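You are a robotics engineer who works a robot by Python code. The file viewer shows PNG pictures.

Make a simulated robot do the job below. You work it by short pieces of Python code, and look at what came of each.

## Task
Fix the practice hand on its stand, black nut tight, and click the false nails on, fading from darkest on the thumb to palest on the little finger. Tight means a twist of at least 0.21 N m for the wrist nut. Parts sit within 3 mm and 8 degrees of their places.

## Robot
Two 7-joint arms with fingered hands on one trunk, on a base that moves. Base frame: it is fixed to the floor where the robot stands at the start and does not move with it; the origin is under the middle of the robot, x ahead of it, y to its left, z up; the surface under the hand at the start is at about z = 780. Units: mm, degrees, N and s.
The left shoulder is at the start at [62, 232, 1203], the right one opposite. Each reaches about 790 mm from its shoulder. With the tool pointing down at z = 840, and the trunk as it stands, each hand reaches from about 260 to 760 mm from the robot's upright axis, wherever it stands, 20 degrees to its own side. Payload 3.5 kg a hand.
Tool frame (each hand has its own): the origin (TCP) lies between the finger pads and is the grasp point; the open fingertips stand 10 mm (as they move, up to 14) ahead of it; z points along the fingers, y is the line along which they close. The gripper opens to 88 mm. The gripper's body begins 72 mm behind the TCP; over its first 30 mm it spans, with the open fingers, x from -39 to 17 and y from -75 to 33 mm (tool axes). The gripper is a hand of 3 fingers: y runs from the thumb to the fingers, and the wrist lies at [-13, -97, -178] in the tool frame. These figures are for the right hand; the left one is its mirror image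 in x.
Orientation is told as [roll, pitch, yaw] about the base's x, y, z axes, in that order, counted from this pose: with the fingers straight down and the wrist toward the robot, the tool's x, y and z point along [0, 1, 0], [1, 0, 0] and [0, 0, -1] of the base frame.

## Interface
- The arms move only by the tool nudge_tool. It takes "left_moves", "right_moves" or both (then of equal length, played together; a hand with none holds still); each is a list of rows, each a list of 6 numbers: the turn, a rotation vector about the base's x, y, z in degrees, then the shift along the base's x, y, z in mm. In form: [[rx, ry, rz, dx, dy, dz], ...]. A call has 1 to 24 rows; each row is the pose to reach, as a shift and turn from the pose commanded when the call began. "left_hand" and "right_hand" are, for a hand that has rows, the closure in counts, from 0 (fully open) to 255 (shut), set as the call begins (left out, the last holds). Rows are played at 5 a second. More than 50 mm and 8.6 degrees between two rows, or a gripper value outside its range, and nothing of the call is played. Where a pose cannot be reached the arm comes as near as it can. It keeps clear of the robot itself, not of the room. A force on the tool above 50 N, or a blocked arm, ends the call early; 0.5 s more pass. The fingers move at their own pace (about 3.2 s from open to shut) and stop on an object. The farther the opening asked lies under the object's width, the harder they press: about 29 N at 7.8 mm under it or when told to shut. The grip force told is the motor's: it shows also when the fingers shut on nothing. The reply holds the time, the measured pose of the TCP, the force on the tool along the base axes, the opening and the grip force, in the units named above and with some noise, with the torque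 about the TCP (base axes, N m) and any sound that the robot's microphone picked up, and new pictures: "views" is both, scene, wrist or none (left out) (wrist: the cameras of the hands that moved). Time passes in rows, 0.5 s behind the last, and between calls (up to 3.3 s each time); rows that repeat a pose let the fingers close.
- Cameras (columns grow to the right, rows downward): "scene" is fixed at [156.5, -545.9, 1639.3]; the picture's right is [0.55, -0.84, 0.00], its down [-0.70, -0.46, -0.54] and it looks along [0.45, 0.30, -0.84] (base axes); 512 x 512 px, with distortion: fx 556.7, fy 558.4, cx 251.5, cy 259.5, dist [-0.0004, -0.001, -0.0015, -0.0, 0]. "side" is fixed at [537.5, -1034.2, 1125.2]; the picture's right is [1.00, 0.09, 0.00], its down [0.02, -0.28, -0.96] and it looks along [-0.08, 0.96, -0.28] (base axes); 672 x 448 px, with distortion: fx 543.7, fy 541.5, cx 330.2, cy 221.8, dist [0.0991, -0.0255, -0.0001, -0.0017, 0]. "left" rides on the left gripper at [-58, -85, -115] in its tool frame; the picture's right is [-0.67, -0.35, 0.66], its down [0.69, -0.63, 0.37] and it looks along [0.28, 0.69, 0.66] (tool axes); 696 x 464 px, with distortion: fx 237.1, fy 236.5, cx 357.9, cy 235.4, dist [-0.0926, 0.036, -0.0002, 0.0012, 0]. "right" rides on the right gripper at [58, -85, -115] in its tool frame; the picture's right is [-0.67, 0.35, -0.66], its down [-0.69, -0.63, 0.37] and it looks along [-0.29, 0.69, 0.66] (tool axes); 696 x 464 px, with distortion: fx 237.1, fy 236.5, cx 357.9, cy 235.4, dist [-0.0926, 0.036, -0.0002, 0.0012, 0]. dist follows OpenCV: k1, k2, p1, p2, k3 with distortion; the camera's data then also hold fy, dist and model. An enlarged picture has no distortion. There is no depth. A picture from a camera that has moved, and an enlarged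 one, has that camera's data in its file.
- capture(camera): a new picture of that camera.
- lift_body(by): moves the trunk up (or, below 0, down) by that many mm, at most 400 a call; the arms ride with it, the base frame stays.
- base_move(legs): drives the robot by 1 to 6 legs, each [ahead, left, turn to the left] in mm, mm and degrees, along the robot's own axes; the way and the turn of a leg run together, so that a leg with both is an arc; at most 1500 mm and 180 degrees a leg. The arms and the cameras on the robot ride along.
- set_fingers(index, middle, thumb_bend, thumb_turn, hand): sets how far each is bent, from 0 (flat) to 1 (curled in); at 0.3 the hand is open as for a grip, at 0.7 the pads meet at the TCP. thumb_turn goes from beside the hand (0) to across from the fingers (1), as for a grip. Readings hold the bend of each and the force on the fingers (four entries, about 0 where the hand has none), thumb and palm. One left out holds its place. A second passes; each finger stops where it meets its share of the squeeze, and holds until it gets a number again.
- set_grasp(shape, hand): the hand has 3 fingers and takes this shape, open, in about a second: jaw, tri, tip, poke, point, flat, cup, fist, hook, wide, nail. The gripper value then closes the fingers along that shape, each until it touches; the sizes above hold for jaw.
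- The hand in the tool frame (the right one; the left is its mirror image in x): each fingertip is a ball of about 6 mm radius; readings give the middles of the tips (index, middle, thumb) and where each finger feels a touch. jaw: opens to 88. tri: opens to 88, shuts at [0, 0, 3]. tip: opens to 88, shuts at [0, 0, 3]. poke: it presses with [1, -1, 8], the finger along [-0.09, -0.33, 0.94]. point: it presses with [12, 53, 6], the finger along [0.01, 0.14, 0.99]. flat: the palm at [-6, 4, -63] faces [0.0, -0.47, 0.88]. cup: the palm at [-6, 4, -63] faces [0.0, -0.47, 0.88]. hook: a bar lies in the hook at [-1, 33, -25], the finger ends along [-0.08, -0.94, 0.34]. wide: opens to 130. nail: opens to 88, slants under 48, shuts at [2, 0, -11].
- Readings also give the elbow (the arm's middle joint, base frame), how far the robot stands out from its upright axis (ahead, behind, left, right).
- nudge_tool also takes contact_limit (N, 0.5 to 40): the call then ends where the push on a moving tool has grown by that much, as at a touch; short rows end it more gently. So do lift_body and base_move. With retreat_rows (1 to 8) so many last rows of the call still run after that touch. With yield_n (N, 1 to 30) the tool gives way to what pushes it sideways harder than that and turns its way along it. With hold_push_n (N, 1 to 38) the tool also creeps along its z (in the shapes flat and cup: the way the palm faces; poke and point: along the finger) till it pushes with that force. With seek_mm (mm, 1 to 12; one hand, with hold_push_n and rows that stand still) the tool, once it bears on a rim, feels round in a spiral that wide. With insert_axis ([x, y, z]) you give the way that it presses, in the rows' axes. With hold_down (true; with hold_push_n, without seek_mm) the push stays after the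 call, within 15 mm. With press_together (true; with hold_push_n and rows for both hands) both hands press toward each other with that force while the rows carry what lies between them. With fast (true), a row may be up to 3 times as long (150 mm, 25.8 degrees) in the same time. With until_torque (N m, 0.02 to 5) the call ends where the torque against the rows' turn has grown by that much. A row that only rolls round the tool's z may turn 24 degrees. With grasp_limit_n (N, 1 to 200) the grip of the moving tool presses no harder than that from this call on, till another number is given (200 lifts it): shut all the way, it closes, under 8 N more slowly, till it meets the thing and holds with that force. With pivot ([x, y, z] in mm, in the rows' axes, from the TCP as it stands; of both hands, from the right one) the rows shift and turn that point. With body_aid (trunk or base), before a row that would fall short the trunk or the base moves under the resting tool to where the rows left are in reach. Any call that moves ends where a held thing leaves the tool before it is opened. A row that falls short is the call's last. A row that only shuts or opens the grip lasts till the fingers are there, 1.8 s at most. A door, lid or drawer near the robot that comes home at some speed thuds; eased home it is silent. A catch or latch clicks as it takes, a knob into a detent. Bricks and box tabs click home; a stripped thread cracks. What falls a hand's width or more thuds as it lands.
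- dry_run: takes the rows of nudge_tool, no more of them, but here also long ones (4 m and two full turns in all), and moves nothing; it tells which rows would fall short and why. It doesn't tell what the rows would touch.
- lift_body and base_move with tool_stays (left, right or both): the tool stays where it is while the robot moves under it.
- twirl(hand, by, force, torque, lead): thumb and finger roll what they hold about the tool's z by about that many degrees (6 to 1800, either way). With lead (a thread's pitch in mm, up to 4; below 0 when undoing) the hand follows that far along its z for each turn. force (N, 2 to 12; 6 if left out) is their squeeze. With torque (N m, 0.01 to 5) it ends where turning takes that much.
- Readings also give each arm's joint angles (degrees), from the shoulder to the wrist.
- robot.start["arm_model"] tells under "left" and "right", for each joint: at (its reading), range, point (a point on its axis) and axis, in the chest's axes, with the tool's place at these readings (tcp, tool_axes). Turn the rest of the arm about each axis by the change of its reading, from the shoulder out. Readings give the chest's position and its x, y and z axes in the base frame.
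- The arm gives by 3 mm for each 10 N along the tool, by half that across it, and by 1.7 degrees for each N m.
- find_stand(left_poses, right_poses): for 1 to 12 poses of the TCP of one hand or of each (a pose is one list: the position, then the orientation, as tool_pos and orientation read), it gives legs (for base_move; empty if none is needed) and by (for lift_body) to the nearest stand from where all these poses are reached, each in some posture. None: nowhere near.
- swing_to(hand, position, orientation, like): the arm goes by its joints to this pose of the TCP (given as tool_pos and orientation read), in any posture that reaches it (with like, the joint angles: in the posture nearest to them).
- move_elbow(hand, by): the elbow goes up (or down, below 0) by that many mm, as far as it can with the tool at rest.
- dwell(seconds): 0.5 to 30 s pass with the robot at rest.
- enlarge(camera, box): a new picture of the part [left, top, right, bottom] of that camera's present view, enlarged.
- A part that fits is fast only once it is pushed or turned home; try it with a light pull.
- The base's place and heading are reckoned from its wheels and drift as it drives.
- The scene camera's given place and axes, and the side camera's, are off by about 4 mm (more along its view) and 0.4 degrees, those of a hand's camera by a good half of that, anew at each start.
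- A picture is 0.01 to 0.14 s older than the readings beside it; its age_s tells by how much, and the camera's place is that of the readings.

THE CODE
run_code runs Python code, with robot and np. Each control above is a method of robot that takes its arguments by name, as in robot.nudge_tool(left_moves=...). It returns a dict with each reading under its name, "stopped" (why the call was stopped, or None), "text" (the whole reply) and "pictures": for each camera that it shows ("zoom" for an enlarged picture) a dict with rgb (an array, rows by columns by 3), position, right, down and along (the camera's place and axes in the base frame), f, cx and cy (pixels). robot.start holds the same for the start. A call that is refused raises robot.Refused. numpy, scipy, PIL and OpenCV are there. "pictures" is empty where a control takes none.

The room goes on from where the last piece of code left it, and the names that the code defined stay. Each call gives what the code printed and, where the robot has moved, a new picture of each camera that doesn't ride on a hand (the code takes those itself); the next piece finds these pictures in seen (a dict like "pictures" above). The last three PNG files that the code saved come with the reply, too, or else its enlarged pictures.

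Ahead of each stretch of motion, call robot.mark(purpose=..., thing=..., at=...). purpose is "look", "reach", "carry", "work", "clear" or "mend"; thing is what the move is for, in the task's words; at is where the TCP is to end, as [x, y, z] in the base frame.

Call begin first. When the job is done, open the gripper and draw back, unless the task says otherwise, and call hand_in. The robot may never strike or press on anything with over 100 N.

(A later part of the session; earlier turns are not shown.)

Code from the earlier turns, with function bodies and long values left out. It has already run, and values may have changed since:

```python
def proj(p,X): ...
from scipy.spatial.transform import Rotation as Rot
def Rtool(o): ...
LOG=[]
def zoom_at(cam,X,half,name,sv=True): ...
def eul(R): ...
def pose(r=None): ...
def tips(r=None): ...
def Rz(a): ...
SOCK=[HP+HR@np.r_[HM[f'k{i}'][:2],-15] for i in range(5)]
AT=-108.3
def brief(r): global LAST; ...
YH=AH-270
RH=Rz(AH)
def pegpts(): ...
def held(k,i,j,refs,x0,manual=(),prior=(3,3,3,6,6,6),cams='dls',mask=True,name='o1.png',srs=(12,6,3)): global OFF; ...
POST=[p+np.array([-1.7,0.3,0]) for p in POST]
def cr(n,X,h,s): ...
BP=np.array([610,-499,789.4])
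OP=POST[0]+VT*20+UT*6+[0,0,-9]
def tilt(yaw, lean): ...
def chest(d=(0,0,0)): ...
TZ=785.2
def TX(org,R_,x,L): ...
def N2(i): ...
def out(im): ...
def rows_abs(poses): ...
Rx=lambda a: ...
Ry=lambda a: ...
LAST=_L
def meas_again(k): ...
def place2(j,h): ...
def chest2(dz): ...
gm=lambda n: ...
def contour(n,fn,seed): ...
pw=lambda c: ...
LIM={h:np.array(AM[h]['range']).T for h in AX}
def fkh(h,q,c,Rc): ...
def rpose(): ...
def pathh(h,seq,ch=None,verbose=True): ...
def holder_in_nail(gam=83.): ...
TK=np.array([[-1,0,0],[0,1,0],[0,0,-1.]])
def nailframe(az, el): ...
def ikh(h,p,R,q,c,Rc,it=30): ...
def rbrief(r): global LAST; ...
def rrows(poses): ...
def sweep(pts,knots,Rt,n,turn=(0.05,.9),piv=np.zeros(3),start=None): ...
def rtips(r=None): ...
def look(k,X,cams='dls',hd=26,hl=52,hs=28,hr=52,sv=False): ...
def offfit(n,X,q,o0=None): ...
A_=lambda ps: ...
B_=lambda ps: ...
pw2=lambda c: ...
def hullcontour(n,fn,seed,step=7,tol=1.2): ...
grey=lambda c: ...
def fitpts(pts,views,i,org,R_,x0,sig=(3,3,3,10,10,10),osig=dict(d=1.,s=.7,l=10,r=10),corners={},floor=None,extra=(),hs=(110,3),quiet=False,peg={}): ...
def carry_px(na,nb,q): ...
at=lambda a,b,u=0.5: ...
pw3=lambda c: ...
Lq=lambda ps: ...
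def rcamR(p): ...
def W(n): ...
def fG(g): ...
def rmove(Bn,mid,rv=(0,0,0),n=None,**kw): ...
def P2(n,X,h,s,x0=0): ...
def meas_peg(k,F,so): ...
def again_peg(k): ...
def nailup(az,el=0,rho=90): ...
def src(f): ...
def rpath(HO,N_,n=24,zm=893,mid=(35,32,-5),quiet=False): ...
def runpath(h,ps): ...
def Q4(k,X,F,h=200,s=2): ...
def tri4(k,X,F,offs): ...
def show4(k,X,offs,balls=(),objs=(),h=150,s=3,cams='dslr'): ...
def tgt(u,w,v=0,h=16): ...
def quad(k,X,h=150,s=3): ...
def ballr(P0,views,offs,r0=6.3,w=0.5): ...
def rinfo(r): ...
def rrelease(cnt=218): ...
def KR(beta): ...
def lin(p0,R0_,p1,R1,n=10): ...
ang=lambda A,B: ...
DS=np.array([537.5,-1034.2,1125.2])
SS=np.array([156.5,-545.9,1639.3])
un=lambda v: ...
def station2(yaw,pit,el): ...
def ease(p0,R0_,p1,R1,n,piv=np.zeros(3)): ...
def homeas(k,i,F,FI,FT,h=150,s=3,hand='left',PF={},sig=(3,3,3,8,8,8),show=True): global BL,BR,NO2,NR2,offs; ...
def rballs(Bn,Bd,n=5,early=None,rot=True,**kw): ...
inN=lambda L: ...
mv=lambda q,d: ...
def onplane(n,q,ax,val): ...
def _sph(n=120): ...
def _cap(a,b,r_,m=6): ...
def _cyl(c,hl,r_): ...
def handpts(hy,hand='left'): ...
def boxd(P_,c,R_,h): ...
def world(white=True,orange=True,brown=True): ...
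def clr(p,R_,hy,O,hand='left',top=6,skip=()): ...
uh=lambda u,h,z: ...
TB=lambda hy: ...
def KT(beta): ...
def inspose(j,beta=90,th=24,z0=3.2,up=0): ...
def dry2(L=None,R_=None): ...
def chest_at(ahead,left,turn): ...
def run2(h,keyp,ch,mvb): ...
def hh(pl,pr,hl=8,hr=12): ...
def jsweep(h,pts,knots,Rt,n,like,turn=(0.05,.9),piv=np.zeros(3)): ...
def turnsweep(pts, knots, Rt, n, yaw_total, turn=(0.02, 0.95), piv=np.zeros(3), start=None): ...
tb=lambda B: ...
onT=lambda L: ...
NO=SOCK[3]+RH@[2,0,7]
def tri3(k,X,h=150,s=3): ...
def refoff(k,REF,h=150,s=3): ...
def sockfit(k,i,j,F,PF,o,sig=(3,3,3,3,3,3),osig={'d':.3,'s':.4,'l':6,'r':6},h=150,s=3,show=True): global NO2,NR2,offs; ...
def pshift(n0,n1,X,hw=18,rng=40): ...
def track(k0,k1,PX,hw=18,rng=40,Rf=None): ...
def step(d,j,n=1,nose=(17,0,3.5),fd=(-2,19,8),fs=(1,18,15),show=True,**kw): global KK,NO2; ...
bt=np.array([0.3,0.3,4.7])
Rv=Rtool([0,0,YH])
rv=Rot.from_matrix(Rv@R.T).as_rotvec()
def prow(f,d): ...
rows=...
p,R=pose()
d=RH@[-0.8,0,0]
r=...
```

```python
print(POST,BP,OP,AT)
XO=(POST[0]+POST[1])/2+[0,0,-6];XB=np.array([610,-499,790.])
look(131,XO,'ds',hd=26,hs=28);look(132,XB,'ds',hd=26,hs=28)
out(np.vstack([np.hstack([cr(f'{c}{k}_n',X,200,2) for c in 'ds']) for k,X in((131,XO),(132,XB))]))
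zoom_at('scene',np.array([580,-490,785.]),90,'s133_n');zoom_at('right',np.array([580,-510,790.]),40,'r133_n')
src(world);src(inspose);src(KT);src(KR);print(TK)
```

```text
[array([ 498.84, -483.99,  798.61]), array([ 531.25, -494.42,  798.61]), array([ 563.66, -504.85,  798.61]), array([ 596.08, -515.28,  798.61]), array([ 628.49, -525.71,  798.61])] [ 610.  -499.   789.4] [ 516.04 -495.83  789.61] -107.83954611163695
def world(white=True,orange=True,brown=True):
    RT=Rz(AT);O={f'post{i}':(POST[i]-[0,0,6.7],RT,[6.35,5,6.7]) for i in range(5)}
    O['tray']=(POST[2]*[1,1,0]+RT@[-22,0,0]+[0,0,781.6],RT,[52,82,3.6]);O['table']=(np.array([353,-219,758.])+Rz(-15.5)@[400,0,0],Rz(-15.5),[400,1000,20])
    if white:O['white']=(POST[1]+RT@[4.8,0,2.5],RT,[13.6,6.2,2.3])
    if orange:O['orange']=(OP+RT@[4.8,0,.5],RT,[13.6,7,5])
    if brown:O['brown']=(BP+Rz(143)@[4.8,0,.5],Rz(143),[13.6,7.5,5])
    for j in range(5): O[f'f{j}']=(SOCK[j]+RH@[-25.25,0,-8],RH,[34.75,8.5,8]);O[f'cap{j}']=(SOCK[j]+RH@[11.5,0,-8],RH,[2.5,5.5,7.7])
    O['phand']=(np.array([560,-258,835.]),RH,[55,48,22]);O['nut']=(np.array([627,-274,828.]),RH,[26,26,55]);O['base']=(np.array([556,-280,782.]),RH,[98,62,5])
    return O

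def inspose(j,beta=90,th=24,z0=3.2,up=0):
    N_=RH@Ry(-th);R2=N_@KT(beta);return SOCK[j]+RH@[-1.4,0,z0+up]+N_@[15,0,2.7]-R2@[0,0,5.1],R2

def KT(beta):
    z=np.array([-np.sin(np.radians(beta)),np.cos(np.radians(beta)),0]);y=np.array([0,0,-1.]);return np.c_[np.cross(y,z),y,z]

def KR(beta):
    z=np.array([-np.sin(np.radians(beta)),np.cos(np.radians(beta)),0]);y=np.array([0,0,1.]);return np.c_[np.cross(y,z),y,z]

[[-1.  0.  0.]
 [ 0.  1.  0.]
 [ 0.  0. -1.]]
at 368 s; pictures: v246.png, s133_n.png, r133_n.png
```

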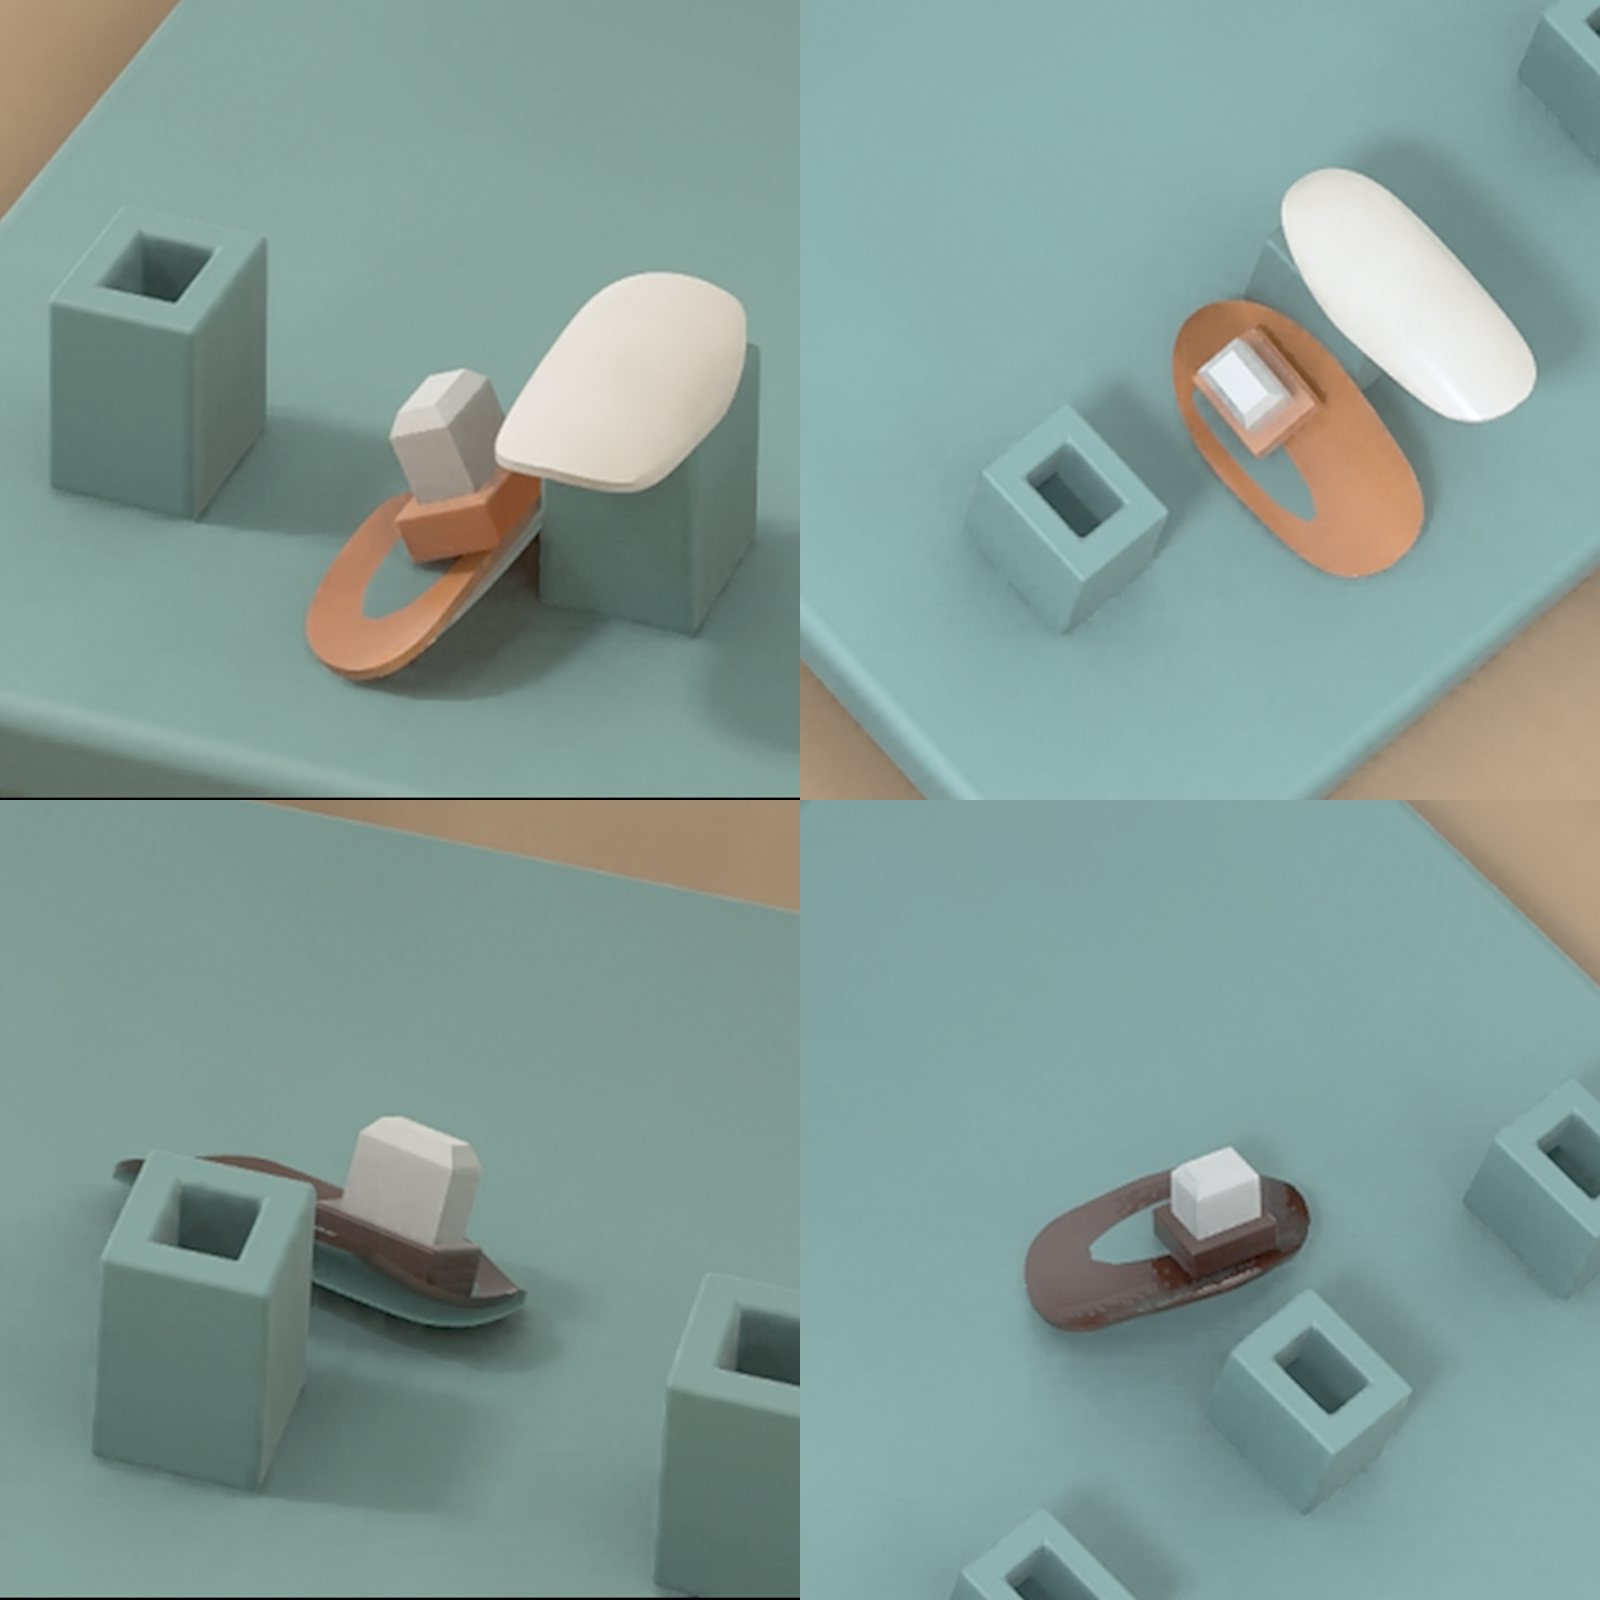

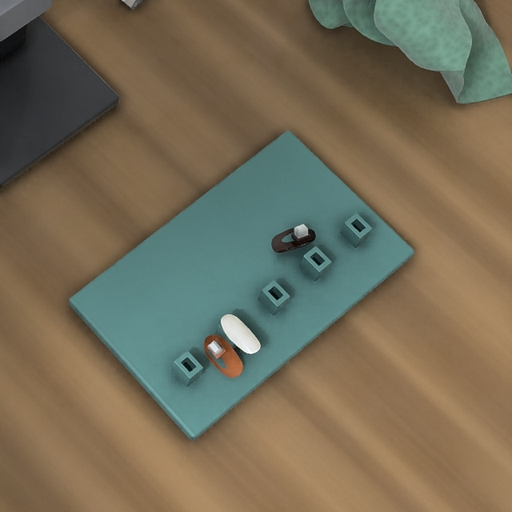

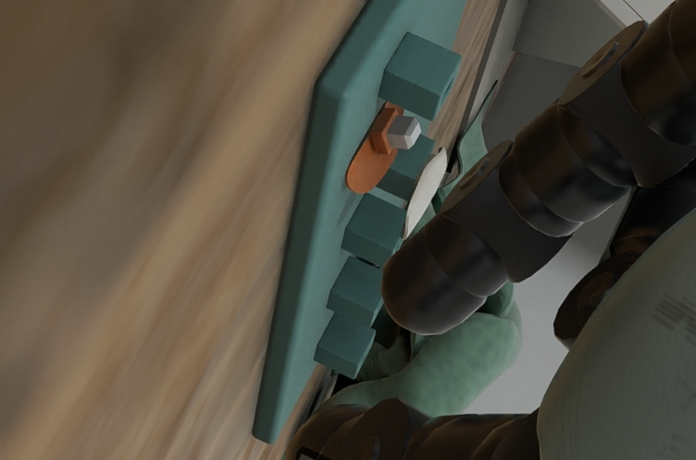

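```python
print(DS,SS,OFF);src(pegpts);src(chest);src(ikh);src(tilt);print(LIM)
RT=Rz(AT)
def PO(k,X,REFP,h=200,s=2):
    o={}
    for c,L in REFP.items():
        n=f'{c}{k}_n';q=Q4(k,X,{c:[a[0] for a in L]},h,s)[n];Xs=np.array([POST[a[1]]+RT@[*a[2],0] for a in L]);d=q-proj(W(n),Xs);o[c]=d.mean(0);print(c,d.mean(0),d.std(0))
    return o
ob=PO(132,XB,{'d':[((147,442),3,(3.6,-2.5)),((238,460),3,(3.6,2.5)),((268,397),3,(-3.6,2.5)),((180,380),3,(-3.6,-2.5))],'s':[((1272,552),3,(-3.6,-2.5)),((1310,522),3,(-3.6,2.5)),((1368,584),3,(3.6,2.5)),((1329,615),3,(3.6,-2.5))]})
oo=PO(131,XO,{'d':[((97,286),0,(3.6,-2.5)),((179,304),0,(3.6,2.5)),((221,247),0,(-3.6,2.5)),((140,231),0,(-3.6,-2.5))],'s':[((1026,474),0,(-3.6,-2.5)),((1068,442),0,(-3.6,2.5)),((1128,507),0,(3.6,2.5)),((1084,540),0,(3.6,-2.5))]})
def freefit(k,X,i,F,PF,o,org,R0_,h=200,s=2,sig=(4,4,4,15,15,15)):
    pts=Q4(k,X,F,h,s);x,_,of=fitpts(pts,{n:np.array(o[n[0]],float) for n in pts},i,org,R0_,[0]*6,sig,{'d':.4,'s':.4,'l':8,'r':10},quiet=True,peg=Q4(k,X,PF,h,s))
    o2=TX(org,R0_,x,[0,0,0])[0];R2=R0_@Rot.from_euler('xyz',x[3:],degrees=True).as_matrix();print(o2,Rot.from_matrix(R2).as_euler('xyz',degrees=True))
    show4(k,X,of,(),[o2+N2(i)@R2.T,o2+pegpts()@R2.T],h,s,cams=''.join(F));return o2,R2
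BO,BRn=freefit(132,XB,2,{'d':[(112,368),(135,359),(200,355),(250,358),(525,495),(505,515),(470,526),(420,524),(370,508),(320,486),(120,383)],'s':[(1025,470),(1035,435),(1060,412),(1110,388),(1160,372),(1275,378),(1300,392),(1310,425),(1298,458),(1265,480),(1200,505),(1130,523),(1075,531),(1045,520),(1028,495)]},
 {'d':[(360,333),(375,319),(400,316),(468,345),(482,368),(472,420),(348,385)],'s':[(1171,375),(1188,359),(1230,346),(1258,374),(1172,410)]},ob,BP,Rz(143)@Rx(-157))
OO,ORn=freefit(131,XO,0,{'d':[(306,630),(318,590),(345,545),(385,502),(312,660),(335,676),(370,680),(410,665),(450,635),(500,580),(535,535)],'s':[(1172,360),(1182,322),(1215,301),(1260,303),(1310,337),(1365,398),(1405,455),(1424,510),(1412,550),(1380,573),(1340,575),(1300,555),(1250,510),(1205,450),(1180,400)]},
 {'d':[(390,435),(403,408),(432,374),(467,369),(490,382),(502,420),(410,490)],'s':[(1199,372),(1235,337),(1248,424)]},oo,OP,Rz(260)@Rx(157))
```

```text
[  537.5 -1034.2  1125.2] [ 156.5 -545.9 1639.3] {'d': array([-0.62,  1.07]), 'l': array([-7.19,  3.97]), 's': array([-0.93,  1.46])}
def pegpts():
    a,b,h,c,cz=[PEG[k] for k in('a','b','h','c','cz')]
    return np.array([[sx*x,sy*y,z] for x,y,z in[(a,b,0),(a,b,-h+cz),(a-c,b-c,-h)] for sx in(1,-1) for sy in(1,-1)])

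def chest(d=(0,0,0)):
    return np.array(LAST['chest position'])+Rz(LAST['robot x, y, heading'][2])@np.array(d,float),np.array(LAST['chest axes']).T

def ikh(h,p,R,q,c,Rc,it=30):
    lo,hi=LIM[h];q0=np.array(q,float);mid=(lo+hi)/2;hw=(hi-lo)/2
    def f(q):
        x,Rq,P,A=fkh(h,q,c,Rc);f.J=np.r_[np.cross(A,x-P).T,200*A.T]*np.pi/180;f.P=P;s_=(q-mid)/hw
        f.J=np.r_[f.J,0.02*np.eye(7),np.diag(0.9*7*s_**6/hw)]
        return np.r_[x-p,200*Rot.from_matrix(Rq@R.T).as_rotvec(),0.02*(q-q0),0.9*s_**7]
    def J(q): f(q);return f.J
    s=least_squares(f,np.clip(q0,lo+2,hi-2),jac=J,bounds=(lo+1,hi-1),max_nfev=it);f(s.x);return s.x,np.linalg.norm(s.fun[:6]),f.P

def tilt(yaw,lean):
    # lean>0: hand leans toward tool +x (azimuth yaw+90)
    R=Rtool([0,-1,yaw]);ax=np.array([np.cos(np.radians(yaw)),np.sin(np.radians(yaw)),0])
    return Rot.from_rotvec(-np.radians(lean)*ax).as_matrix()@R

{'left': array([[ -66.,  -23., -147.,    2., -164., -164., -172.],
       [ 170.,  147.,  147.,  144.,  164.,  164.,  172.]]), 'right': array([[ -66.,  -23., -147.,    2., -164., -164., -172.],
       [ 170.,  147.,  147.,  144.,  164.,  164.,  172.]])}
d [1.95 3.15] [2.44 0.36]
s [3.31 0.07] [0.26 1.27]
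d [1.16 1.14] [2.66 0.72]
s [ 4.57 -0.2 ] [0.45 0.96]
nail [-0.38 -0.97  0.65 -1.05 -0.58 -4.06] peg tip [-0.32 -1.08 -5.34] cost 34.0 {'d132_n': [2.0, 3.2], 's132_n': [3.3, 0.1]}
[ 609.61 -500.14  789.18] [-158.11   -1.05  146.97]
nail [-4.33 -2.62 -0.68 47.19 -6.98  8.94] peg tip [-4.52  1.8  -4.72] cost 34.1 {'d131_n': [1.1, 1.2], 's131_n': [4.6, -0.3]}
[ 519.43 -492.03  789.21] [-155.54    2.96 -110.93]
at 368 s; pictures: v247.png, v248.png
```

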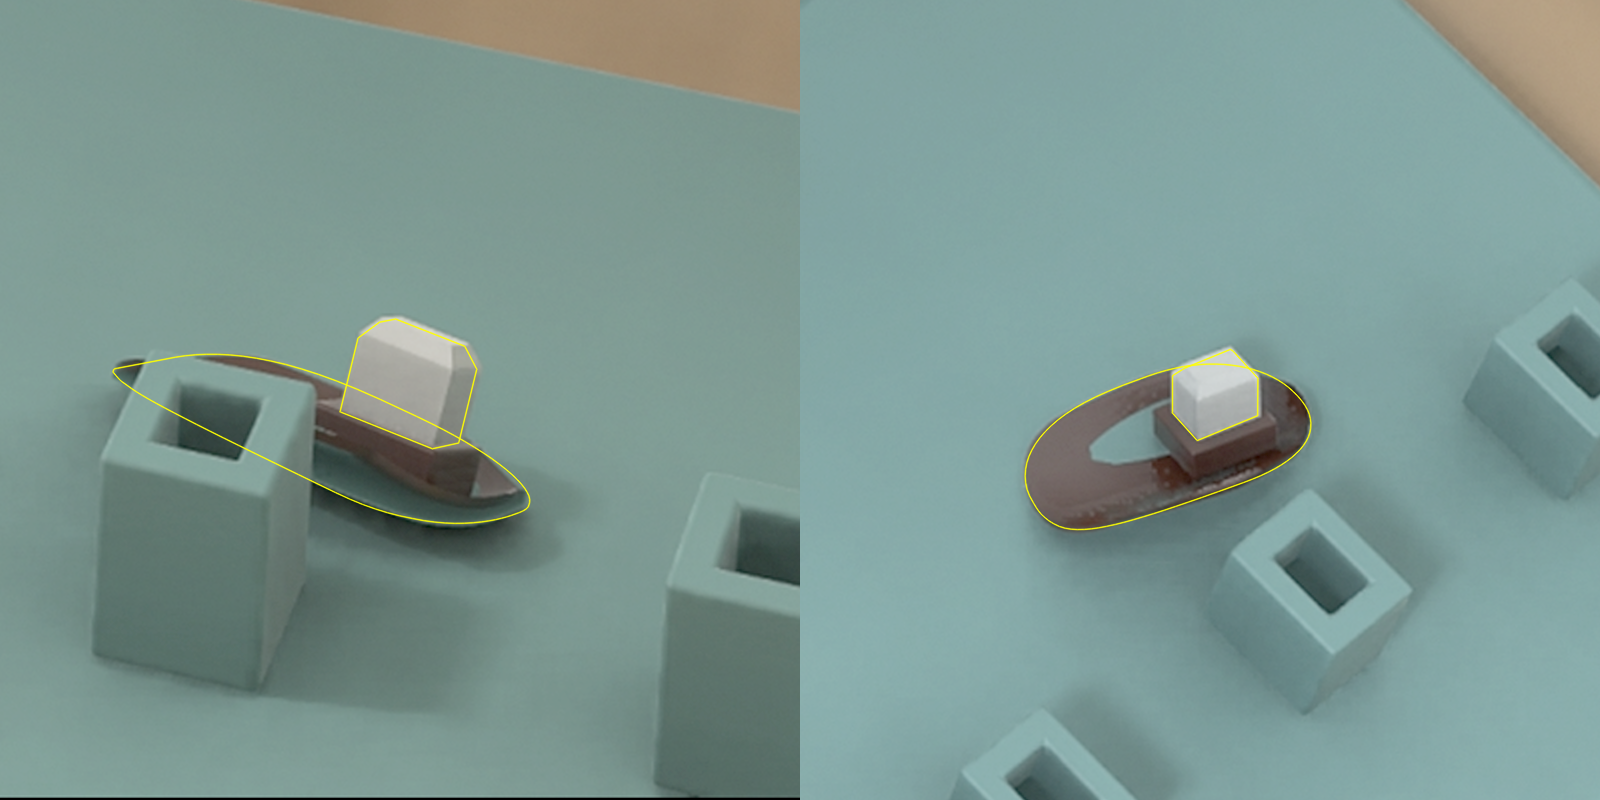

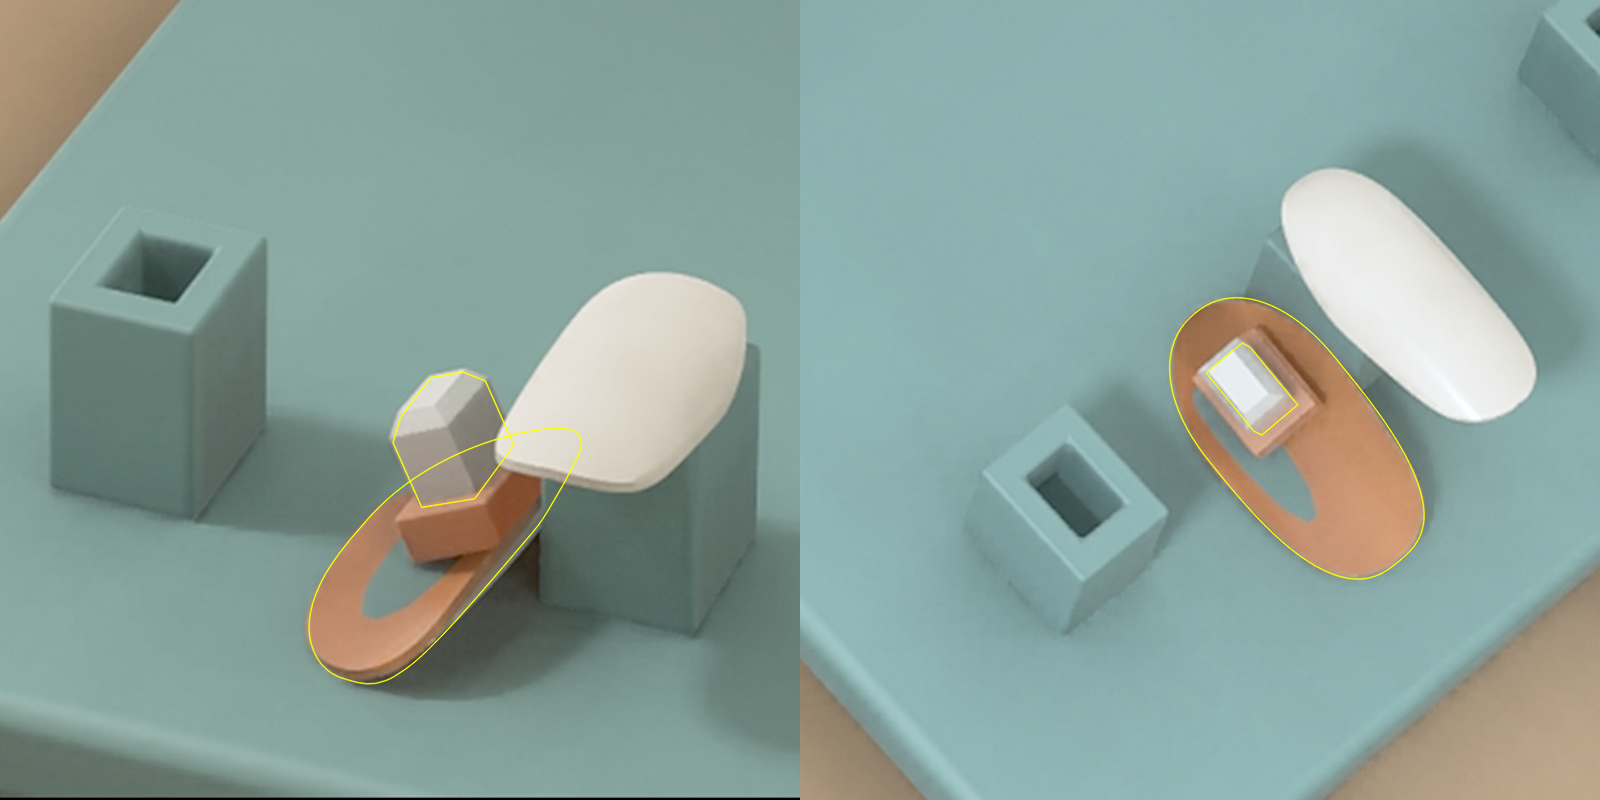

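```python
for r_ in LOG:
    t_=r_.get('t',0)
    if 255<t_<345:
        s_=f"{t_:.1f} "
        for h in('left','right'):
            if h+'_tool_pos' in r_:
                ff=r_.get(h+'_finger forces');tp=r_.get(h+'_fingertips');to=r_.get(h+'_touch')
                s_+=f"| {h[0].upper()} {np.round(r_[h+'_tool_pos']).astype(int).tolist()} {np.round(r_[h+'_orientation']).astype(int).tolist()} "
                if ff and max(ff)>.3: s_+=f"F {ff[0]},{ff[4]} {tp[0]} {tp[2]} {to}"
        print(s_.replace(', ',','))
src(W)
```

```text
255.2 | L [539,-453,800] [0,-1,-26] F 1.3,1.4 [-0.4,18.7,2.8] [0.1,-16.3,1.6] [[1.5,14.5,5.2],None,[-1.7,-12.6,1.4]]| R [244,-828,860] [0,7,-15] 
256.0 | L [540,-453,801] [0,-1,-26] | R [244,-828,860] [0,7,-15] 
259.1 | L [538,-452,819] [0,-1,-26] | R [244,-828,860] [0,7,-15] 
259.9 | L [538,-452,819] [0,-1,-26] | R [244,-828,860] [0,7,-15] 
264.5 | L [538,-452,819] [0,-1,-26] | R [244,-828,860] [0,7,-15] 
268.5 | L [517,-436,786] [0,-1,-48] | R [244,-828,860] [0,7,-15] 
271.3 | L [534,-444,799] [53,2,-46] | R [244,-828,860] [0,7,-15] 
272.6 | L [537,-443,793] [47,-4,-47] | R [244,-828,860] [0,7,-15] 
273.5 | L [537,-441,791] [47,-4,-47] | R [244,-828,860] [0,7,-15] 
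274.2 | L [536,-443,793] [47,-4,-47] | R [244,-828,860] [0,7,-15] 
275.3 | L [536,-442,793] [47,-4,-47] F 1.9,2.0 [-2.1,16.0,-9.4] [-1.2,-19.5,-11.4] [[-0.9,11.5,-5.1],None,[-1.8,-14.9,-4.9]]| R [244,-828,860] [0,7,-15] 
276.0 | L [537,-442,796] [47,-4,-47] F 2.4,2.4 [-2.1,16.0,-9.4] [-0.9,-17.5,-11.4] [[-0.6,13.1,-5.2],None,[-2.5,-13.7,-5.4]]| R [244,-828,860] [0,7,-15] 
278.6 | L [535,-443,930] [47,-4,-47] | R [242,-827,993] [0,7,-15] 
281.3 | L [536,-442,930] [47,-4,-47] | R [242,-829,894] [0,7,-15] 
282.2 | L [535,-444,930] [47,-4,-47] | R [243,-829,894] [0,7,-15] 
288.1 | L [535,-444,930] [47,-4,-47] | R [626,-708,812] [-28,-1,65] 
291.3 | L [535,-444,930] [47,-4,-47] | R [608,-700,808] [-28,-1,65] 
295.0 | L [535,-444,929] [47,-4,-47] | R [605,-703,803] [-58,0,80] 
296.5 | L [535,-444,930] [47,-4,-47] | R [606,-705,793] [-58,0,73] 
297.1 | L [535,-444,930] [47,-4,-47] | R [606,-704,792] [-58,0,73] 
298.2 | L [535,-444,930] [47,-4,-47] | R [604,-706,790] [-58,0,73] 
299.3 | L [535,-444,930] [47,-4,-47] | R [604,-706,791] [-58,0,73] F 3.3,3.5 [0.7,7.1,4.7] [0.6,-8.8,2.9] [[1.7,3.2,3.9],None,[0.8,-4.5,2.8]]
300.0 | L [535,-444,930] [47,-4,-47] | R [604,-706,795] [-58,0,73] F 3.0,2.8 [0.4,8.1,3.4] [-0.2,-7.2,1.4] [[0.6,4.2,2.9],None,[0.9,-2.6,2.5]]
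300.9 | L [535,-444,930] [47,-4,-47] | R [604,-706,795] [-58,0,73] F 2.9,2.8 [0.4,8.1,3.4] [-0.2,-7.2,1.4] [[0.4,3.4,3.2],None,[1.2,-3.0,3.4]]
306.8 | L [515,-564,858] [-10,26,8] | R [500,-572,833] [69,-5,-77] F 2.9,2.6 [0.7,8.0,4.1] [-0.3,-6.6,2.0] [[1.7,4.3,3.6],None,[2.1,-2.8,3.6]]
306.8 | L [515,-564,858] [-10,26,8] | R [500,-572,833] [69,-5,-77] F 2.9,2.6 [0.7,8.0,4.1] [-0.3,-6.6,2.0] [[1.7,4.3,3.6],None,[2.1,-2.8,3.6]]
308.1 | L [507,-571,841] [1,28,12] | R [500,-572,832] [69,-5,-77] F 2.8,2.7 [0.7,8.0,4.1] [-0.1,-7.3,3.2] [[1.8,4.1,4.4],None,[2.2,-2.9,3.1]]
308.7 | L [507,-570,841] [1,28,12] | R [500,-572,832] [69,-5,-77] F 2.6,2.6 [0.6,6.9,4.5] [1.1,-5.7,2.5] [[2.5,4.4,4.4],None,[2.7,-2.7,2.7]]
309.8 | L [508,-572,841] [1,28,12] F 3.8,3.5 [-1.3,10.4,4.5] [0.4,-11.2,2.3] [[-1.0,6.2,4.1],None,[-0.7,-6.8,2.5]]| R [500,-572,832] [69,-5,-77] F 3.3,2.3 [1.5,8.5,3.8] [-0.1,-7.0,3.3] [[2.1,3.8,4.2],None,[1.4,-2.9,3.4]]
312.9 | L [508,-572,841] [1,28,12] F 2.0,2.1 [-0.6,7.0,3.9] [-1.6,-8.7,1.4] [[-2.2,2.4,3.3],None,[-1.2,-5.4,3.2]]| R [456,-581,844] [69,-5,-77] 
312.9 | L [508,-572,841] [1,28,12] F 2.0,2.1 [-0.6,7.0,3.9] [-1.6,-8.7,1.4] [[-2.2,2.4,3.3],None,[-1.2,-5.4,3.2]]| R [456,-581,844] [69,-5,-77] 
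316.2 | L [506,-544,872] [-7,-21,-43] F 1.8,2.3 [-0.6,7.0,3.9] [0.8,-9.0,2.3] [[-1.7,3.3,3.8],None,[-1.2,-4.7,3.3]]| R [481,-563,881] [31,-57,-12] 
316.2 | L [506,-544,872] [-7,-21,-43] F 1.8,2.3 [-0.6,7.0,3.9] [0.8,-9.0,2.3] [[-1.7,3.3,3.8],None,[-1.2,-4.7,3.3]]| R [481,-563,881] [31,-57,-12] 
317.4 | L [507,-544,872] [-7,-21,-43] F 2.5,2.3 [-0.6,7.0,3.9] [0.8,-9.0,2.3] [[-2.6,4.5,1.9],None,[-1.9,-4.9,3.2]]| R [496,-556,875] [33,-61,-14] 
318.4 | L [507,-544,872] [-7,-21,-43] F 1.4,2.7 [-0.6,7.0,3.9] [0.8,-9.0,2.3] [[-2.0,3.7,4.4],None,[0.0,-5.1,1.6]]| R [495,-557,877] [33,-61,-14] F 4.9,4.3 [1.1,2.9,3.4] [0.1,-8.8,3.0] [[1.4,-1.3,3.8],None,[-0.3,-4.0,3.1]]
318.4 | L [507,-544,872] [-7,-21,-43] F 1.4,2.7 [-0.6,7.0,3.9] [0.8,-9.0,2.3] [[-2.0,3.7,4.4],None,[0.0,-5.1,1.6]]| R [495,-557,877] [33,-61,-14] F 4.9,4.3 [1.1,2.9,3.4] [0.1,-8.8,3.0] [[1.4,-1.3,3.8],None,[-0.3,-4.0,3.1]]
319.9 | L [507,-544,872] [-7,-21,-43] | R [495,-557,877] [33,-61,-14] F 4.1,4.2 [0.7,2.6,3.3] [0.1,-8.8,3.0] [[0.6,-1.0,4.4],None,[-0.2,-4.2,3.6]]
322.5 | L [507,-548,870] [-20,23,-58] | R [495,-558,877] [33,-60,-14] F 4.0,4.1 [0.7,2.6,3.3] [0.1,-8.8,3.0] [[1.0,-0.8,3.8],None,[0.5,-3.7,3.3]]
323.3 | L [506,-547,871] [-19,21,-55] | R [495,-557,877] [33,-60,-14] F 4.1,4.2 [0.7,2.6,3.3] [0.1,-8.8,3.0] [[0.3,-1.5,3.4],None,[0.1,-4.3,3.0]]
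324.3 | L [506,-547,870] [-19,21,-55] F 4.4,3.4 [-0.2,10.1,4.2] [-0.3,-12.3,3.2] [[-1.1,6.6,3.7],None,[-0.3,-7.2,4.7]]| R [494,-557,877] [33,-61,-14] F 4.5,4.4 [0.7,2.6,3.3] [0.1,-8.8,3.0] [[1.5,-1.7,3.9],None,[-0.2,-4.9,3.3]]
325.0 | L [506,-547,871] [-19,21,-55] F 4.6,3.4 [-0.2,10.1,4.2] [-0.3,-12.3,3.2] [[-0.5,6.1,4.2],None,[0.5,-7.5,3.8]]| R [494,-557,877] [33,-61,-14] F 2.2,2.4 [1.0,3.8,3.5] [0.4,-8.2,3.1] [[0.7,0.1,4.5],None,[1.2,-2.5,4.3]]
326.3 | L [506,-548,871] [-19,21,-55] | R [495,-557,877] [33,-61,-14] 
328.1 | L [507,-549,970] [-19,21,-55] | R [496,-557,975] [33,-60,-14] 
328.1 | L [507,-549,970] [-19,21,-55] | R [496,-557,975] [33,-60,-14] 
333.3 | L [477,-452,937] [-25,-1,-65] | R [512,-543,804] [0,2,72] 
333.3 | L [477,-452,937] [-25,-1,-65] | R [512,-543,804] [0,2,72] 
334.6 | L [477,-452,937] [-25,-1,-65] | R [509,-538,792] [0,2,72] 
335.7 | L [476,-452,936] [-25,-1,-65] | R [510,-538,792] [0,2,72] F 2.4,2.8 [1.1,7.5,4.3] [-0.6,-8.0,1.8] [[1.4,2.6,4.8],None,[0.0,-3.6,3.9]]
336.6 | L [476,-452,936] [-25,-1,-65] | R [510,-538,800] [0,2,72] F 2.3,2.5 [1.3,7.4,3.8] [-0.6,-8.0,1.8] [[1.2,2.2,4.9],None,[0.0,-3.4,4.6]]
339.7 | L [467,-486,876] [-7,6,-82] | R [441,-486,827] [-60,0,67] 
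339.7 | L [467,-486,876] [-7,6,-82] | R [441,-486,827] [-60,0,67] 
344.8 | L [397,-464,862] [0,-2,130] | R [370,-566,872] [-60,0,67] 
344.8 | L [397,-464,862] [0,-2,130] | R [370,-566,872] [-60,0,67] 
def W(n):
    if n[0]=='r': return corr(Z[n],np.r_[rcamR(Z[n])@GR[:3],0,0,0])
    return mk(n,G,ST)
at 368 s; pictures: none, as the robot has not moved
```

```python
OP=OO.copy();BP=BO.copy();O=world(True,False,True)
def Rtp(yaw,pitch=0,lean=0):
    # pitch>0 leans toward the index side, lean>0 toward tool +x
    R=Rtool([0,0,yaw]);return R@Rx(pitch)@Ry(-lean)
print((-Rtp(0,20,0)[:,2]),(-Rtp(0,0,20)[:,2]),eul(Rtp(67,0,59)))
rng_=np.random.default_rng(0)
def reach(h,p,R,dz=0,n=10,dx=0,dy=0):
    c,Rc=chest((dx,dy,dz));res=[]
    for t in range(n):
        q0=np.array(LAST[h+'_joint angles']) if t==0 else np.r_[rng_.uniform(20,80),rng_.uniform(10,80),rng_.uniform(-80,40),rng_.uniform(40,110),rng_.uniform(-150,150,3)]
        q,e,P_=ikh(h,p,R,q0,c,Rc,60);mg=min((q-LIM[h][0]).min(),(LIM[h][1]-q).min())
        if e<3 and not any(np.abs(q-a[0]).max()<60 for a in res): res.append((q,mg,P_))
    return [f'q{q.round().astype(int).tolist()} mg{mg:.0f} el{P_[3].round().astype(int).tolist()} wr{P_[5].round().astype(int).tolist()}' for q,mg,P_ in res]
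print(LAST['right_joint angles'],LAST['chest position'],LAST['chest axes'],[ (k,v) for k,v in LAST.items() if k.startswith('stands')])
for dz in(0,48):
    print('dz',dz)
    print(' L P1',reach('left',np.array([517,-491,799.]),Rtp(-111,0,-18),dz))
    print(' R P2',reach('right',np.array([495,-504,799.]),Rtp(150,14,0),dz))
    print(' R brown',reach('right',np.array([613,-495,799.]),Rtp(57,14,0),dz))
    for yr in(20,50):
        print(' R ho',yr,reach('right',np.array([450,-540,797.]),Rtp(yr,0,-50),dz))
        print(' L ho',yr,reach('left',np.array([450,-530,803.]),Rtp(yr-90,-40,0),dz))
    for j in(2,0):
        for b in(70,90): print(' L ins',j,b,reach('left',*inspose(j,b,26),dz,16))
```

```text
[ 0.34 -0.    0.94] [-0.    0.34  0.94] [-59.   0.  67.]
[2.2, 49.5, -40.4, 133.6, 1.0, -39.9, -15.5] [47.5, -323.2, 1155.8] [[0.9567, -0.2591, -0.1325], [0.2614, 0.9652, -0.0003], [0.128, -0.0344, 0.9912]] [('stands out', [460.0, 257.0, 575.0, 531.0])]
dz 0
 L P1 ['q[69, 30, -74, 82, 88, -45, -29] mg53 el[442, -115, 1039] wr[512, -385, 972]', 'q[37, -20, 5, 80, 163, 105, 59] mg1 el[260, -258, 915] wr[512, -385, 972]', 'q[103, 23, -127, 81, -149, -6, -131] mg15 el[455, -201, 1185] wr[512, -385, 972]', 'q[38, -21, 7, 80, 49, -106, -55] mg2 el[258, -262, 916] wr[512, -385, 972]', 'q[54, 22, -51, 81, -135, 65, 113] mg29 el[401, -120, 971] wr[512, -385, 972]']
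 R P2 ['q[64, 17, -48, 62, 117, -128, -71] mg36 el[288, -646, 1007] wr[546, -519, 995]', 'q[96, 23, -112, 62, -69, 79, 33] mg35 el[336, -640, 1149] wr[545, -519, 995]', 'q[54, 1, -16, 61, 142, 163, -22] mg1 el[267, -582, 961] wr[546, -518, 995]']
 R brown ['q[69, 1, -12, 33, 63, -89, -26] mg24 el[312, -574, 1027] wr[596, -545, 995]', 'q[95, 11, -129, 33, -32, 51, 109] mg18 el[342, -586, 1124] wr[596, -545, 995]', 'q[75, -15, 51, 33, 133, 92, 83] mg8 el[313, -516, 1037] wr[596, -545, 995]', 'q[76, 12, -56, 33, -122, 74, 115] mg31 el[322, -606, 1056] wr[596, -545, 995]']
 R ho 20 ['q[29, 34, -25, 84, 113, -72, 12] mg51 el[123, -739, 924] wr[408, -709, 902]', 'q[25, 5, 10, 83, -154, 110, 130] mg10 el[138, -616, 875] wr[408, -709, 902]', 'q[73, 55, -104, 85, -161, -32, -55] mg3 el[222, -799, 1101] wr[408, -709, 902]', 'q[44, 51, -58, 84, -67, 45, 151] mg21 el[155, -798, 1004] wr[408, -709, 902]']
 L ho 20 ['q[54, 30, -82, 95, 130, 29, -87] mg34 el[401, -78, 973] wr[397, -349, 877]', 'q[26, 15, -46, 94, 35, -21, 0] mg38 el[280, -86, 877] wr[397, -349, 877]', 'q[13, -4, -24, 94, -143, 41, 120] mg19 el[190, -151, 856] wr[397, -349, 877]']
 R ho 50 ['q[46, 24, -25, 55, 131, -110, 2] mg33 el[216, -698, 953] wr[498, -707, 902]', 'q[77, 39, -108, 56, -163, -75, -40] mg1 el[279, -736, 1084] wr[498, -707, 902]', 'q[48, 29, -35, 56, -106, 103, 114] mg52 el[219, -715, 967] wr[498, -707, 902]', 'q[75, 40, -104, 56, -30, 75, 100] mg43 el[274, -739, 1078] wr[498, -707, 902]']
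 L ho 50 ['q[35, 14, -67, 97, 121, 62, -120] mg37 el[306, -112, 890] wr[314, -399, 877]', 'q[67, 18, -100, 97, -1, -89, 136] mg36 el[416, -161, 1001] wr[314, -399, 877]', 'q[-2, -21, -28, 95, 155, 22, 171] mg1 el[97, -210, 874] wr[314, -399, 877]', 'q[-2, -21, -28, 95, -13, -22, 1] mg2 el[96, -212, 875] wr[314, -399, 877]']
 L ins 2 70 ['q[3, 45, -18, 143, 69, -101, -119] mg1 el[213, 95, 929] wr[346, -142, 1021]', 'q[-3, -8, 5, 143, 139, 142, -75] mg1 el[113, -129, 852] wr[346, -142, 1021]']
 L ins 2 90 ['q[-5, -8, -12, 143, 36, -132, -134] mg1 el[98, -135, 855] wr[321, -202, 1023]', 'q[-8, -19, -9, 143, 117, 127, -59] mg1 el[78, -188, 871] wr[321, -202, 1023]']
 L ins 0 70 ['q[60, 63, -76, 132, 59, -71, -87] mg12 el[409, 56, 1086] wr[392, -224, 1021]', 'q[46, 59, -60, 132, -163, 81, 39] mg1 el[381, 63, 1034] wr[393, -224, 1021]', 'q[9, -13, -2, 130, 132, 135, -66] mg10 el[159, -179, 859] wr[392, -224, 1021]']
 L ins 0 90 ['q[70, 51, -85, 130, 67, -98, -53] mg14 el[443, -12, 1088] wr[367, -282, 1024]', 'q[9, -10, -18, 128, 115, 132, -41] mg13 el[163, -168, 857] wr[367, -282, 1024]', 'q[92, 49, -109, 130, -163, 81, 91] mg1 el[464, -58, 1175] wr[367, -282, 1024]']
dz 48
 L P1 ['q[65, 26, -76, 74, 88, -40, -36] mg49 el[430, -125, 1064] wr[512, -385, 972]', 'q[52, 19, -52, 74, -133, 59, 109] mg31 el[387, -128, 1003] wr[512, -385, 972]', 'q[96, 20, -126, 74, -152, -6, -132] mg12 el[453, -204, 1187] wr[512, -385, 972]']
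 R P2 ['q[58, 9, -37, 53, 102, -128, -79] mg32 el[276, -612, 1024] wr[546, -519, 995]', 'q[69, 18, -67, 54, -127, 106, 26] mg37 el[300, -644, 1074] wr[546, -519, 995]', 'q[53, -2, -14, 53, 152, 144, -12] mg12 el[263, -570, 1004] wr[546, -518, 995]']
 R brown []
 R ho 20 ['q[27, 27, -21, 74, 111, -75, 4] mg50 el[126, -709, 953] wr[408, -709, 902]', 'q[57, 50, -86, 75, -25, 36, 122] mg50 el[199, -789, 1081] wr[408, -709, 902]']
 L ho 20 ['q[44, 25, -74, 85, 118, 19, -81] mg46 el[361, -82, 978] wr[397, -349, 877]', 'q[38, 22, -65, 85, -41, -12, 86] mg45 el[335, -80, 957] wr[397, -349, 877]', 'q[26, 14, -48, 85, 43, -11, -15] mg37 el[277, -92, 923] wr[397, -349, 877]', 'q[14, -2, -26, 84, -128, 32, 109] mg21 el[197, -144, 903] wr[397, -349, 877]']
 R ho 50 ['q[46, 15, -11, 41, 118, -115, -6] mg38 el[230, -660, 992] wr[498, -707, 902]', 'q[63, 32, -83, 42, -54, 85, 100] mg40 el[260, -713, 1062] wr[498, -707, 902]', 'q[70, 31, -105, 41, -163, -82, -40] mg1 el[278, -707, 1086] wr[498, -707, 902]', 'q[55, -5, 56, 41, 68, -144, -4] mg18 el[261, -580, 1002] wr[498, -707, 901]']
 L ho 50 ['q[28, 10, -63, 87, 114, 51, -112] mg33 el[270, -119, 921] wr[314, -399, 877]', 'q[-2, -22, -23, 85, -11, -10, -8] mg1 el[99, -214, 924] wr[314, -399, 877]', 'q[35, 13, -71, 87, -34, -59, 104] mg36 el[304, -118, 937] wr[314, -399, 877]']
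 L ins 2 70 ['q[41, 75, -76, 138, 40, -61, -91] mg6 el[344, 124, 1129] wr[345, -142, 1021]', 'q[-9, -10, 5, 136, 151, 123, -68] mg8 el[82, -133, 906] wr[345, -142, 1021]', 'q[94, 62, -139, 137, 163, 52, 111] mg1 el[441, 15, 1242] wr[345, -142, 1021]']
 L ins 2 90 ['q[51, 62, -85, 139, 48, -96, -56] mg5 el[386, 69, 1099] wr[320, -201, 1024]', 'q[-4, 19, -23, 137, 142, 116, -13] mg7 el[139, -8, 911] wr[320, -201, 1024]']
 L ins 0 70 ['q[56, 60, -80, 126, 50, -66, -88] mg18 el[403, 50, 1108] wr[392, -224, 1021]', 'q[6, 6, -13, 124, 158, 113, -35] mg6 el[174, -83, 898] wr[392, -224, 1021]']
 L ins 0 90 ['q[65, 49, -87, 125, 58, -94, -55] mg19 el[433, -14, 1104] wr[367, -282, 1024]', 'q[107, 32, -133, 123, -163, 62, 122] mg1 el[462, -155, 1264] wr[369, -284, 1025]', 'q[29, 34, -49, 124, 157, 115, 23] mg7 el[319, -5, 965] wr[367, -282, 1024]']
at 368 s; pictures: none, as the robot has not moved
```

```python
def ab(X): 
    q=(np.array(X)-POST[0])@RT;return np.stack([q[...,1],q[...,0],np.array(X)[...,2]-TZ],-1)
print(ab(OO),ab(OO-5.3*ORn[:,2]))
BT=np.array([0.3,0.5,4.7])
PP=OO-5.3*ORn[:,2];R1=Rtp(-110.5,2,-20);H1=PP-R1[:,2]*15+RT@[0,1.5,0]
p,R=pose();b0=p+R@BT
ps=sweep([b0+[0,-3,12],np.array([474,-290,872.]),np.array([494,-400,858.]),H1+[-4,8,14],H1],[0,.08,.36,.66,.91,1],R1,16,turn=(.15,.85),piv=BT)
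print(runpath('left',ps));print(dry2(ps))
O=world()
for p_,R_ in ps: print(p_,clr(p_,R_,11.5,O,'left',2))
print(hh(ps,[rpose()]*16));print('final',clr(PP-R1@BT,R1,11.5,O,'left',6,skip=('orange',)))
```

```text
[22.06  1.35  4.01] [19.86  1.48  8.83]
err 0 minmg 27 endmg 54 zw 987 q [ 70.  31. -74.  86.  82. -47. -21.] elb [ 445. -111. 1046.] wr [ 498. -387.  987.]
every row is in reach
[ 464.85 -207.68  862.15] [(6.6, 'inail', 'f2'), (7.1, 't0', 'f3')]
[ 464.85 -209.38  868.35] [(12.4, 'inail', 'f2'), (12.8, 'tnail', 'f3')]
[ 465.08 -214.22  871.38] [(14.6, 'tnail', 'f3'), (15.4, 'inail', 'f2')]
[ 466.41 -228.36  873.77] [(16.9, 'tnail', 'f3'), (17.7, 'inail', 'f2')]
[ 468.88 -251.66  875.63] [(18.7, 'tnail', 'f2'), (19.4, 'inail', 'f1')]
[ 472.18 -279.7   876.58] [(18.5, 'tnail', 'phand'), (19.5, 't0', 'phand')]
[ 476.06 -307.64  875.99] [(12.0, 'tnail', 'phand'), (14.9, 't0', 'phand')]
[ 481.55 -339.33  872.77] [(16.9, 'tnail', 'f0'), (18.6, 'tnail', 'cap0')]
[ 487.7  -372.04  867.7 ] [(36.2, 'tnail', 'f0'), (37.7, 't0', 'f0')]
[ 493.31 -402.28  861.79] [(59.0, 'tj', 'f0'), (59.5, 't1', 'f0')]
[ 498.41 -432.79  852.59] [(51.0, 'inail', 'post0'), (52.5, 'i0', 'post0')]
[ 502.99 -459.79  841.08] [(30.1, 'inail', 'post0'), (31.8, 'i0', 'post0')]
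[ 506.71 -477.26  830.51] [(19.4, 'inail', 'post0'), (20.6, 'i0', 'post0')]
[ 509.38 -484.85  822.41] [(13.9, 'i0', 'post0'), (14.0, 'inail', 'post0')]
[ 511.11 -488.49  816.25] [(9.0, 'inail', 'white'), (9.1, 'inail', 'orange')]
[ 512.09 -489.61  812.45] [(5.2, 'inail', 'orange'), (6.4, 't0', 'white')]
[299, 298, 294, 282, 262, 239, 216, 191, 166, 146, 126, 110, 101, 99, 98, 97]
final [(0.6, 'inail', 'tray'), (0.8, 'tnail', 'tray'), (1.9, 'i0', 'tray'), (2.8, 't0', 'tray'), (3.0, 't0', 'white'), (3.8, 't0', 'post1')]
at 368 s; pictures: scene, side
```

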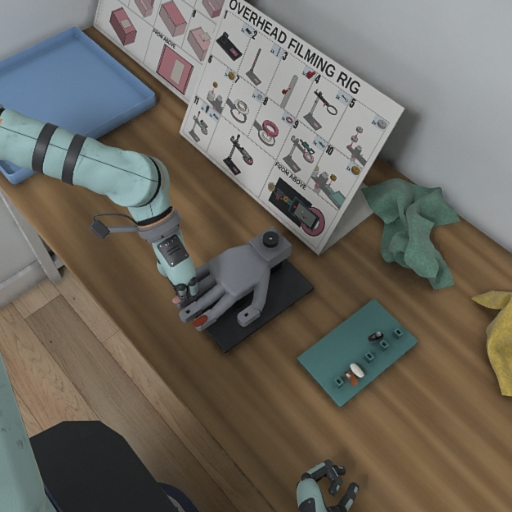

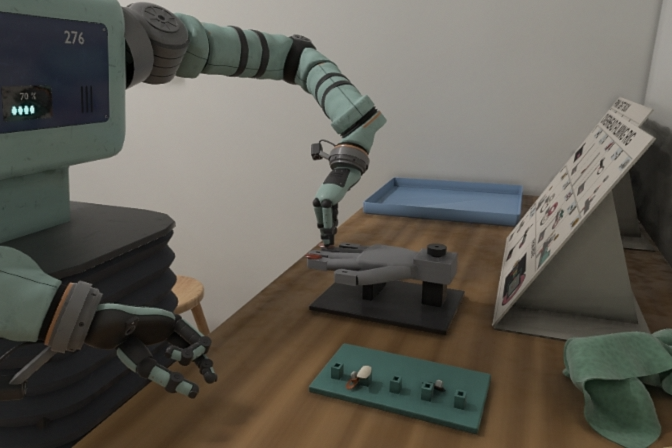

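```python
robot.mark(purpose='mend',thing='orange false nail',at=ps[-1][0].round(1).tolist())
r=robot.nudge_tool(left_moves=rows_abs([(a+[0,0,1],b) for a,b in ps]),left_hand=222,grasp_limit_n=1.3);brief(r)
NO=PP+[0,0,5];look(134,NO,'dslr',hd=30,hs=28,hl=56,hr=30);quad(134,NO)
look(135,SOCK[3]+[0,0,2],'ds',hd=30,hs=40);out(np.hstack([cr(f'{c}135_n',SOCK[3],200,2) for c in 'ds']))
```

```text
t: 372.0 | tool_pos: [512.8, -490.7, 813.3] | orientation: [19.7, 1.8, -110.1] | wrist_force: [0.7, -0.6, -1.3] | ft_torque: [-0.01, 0.02, 0.06] | finger_gap: 9.9 | gripper_force: 0.0 | finger forces: [0.0, 0.0, 0.0, 0.0, 0.0, 0.0] | fingertips: [[0.3, 11.8, 3.2], [7.0, -2.7, -40.1], [0.4, -11.9, 2.8]] | joint angles: [70.3, 31.5, -74.8, 87.4, 81.1, -47.0, -19.3]
at 372 s; pictures: scene, side, v249.png, v250.png
```

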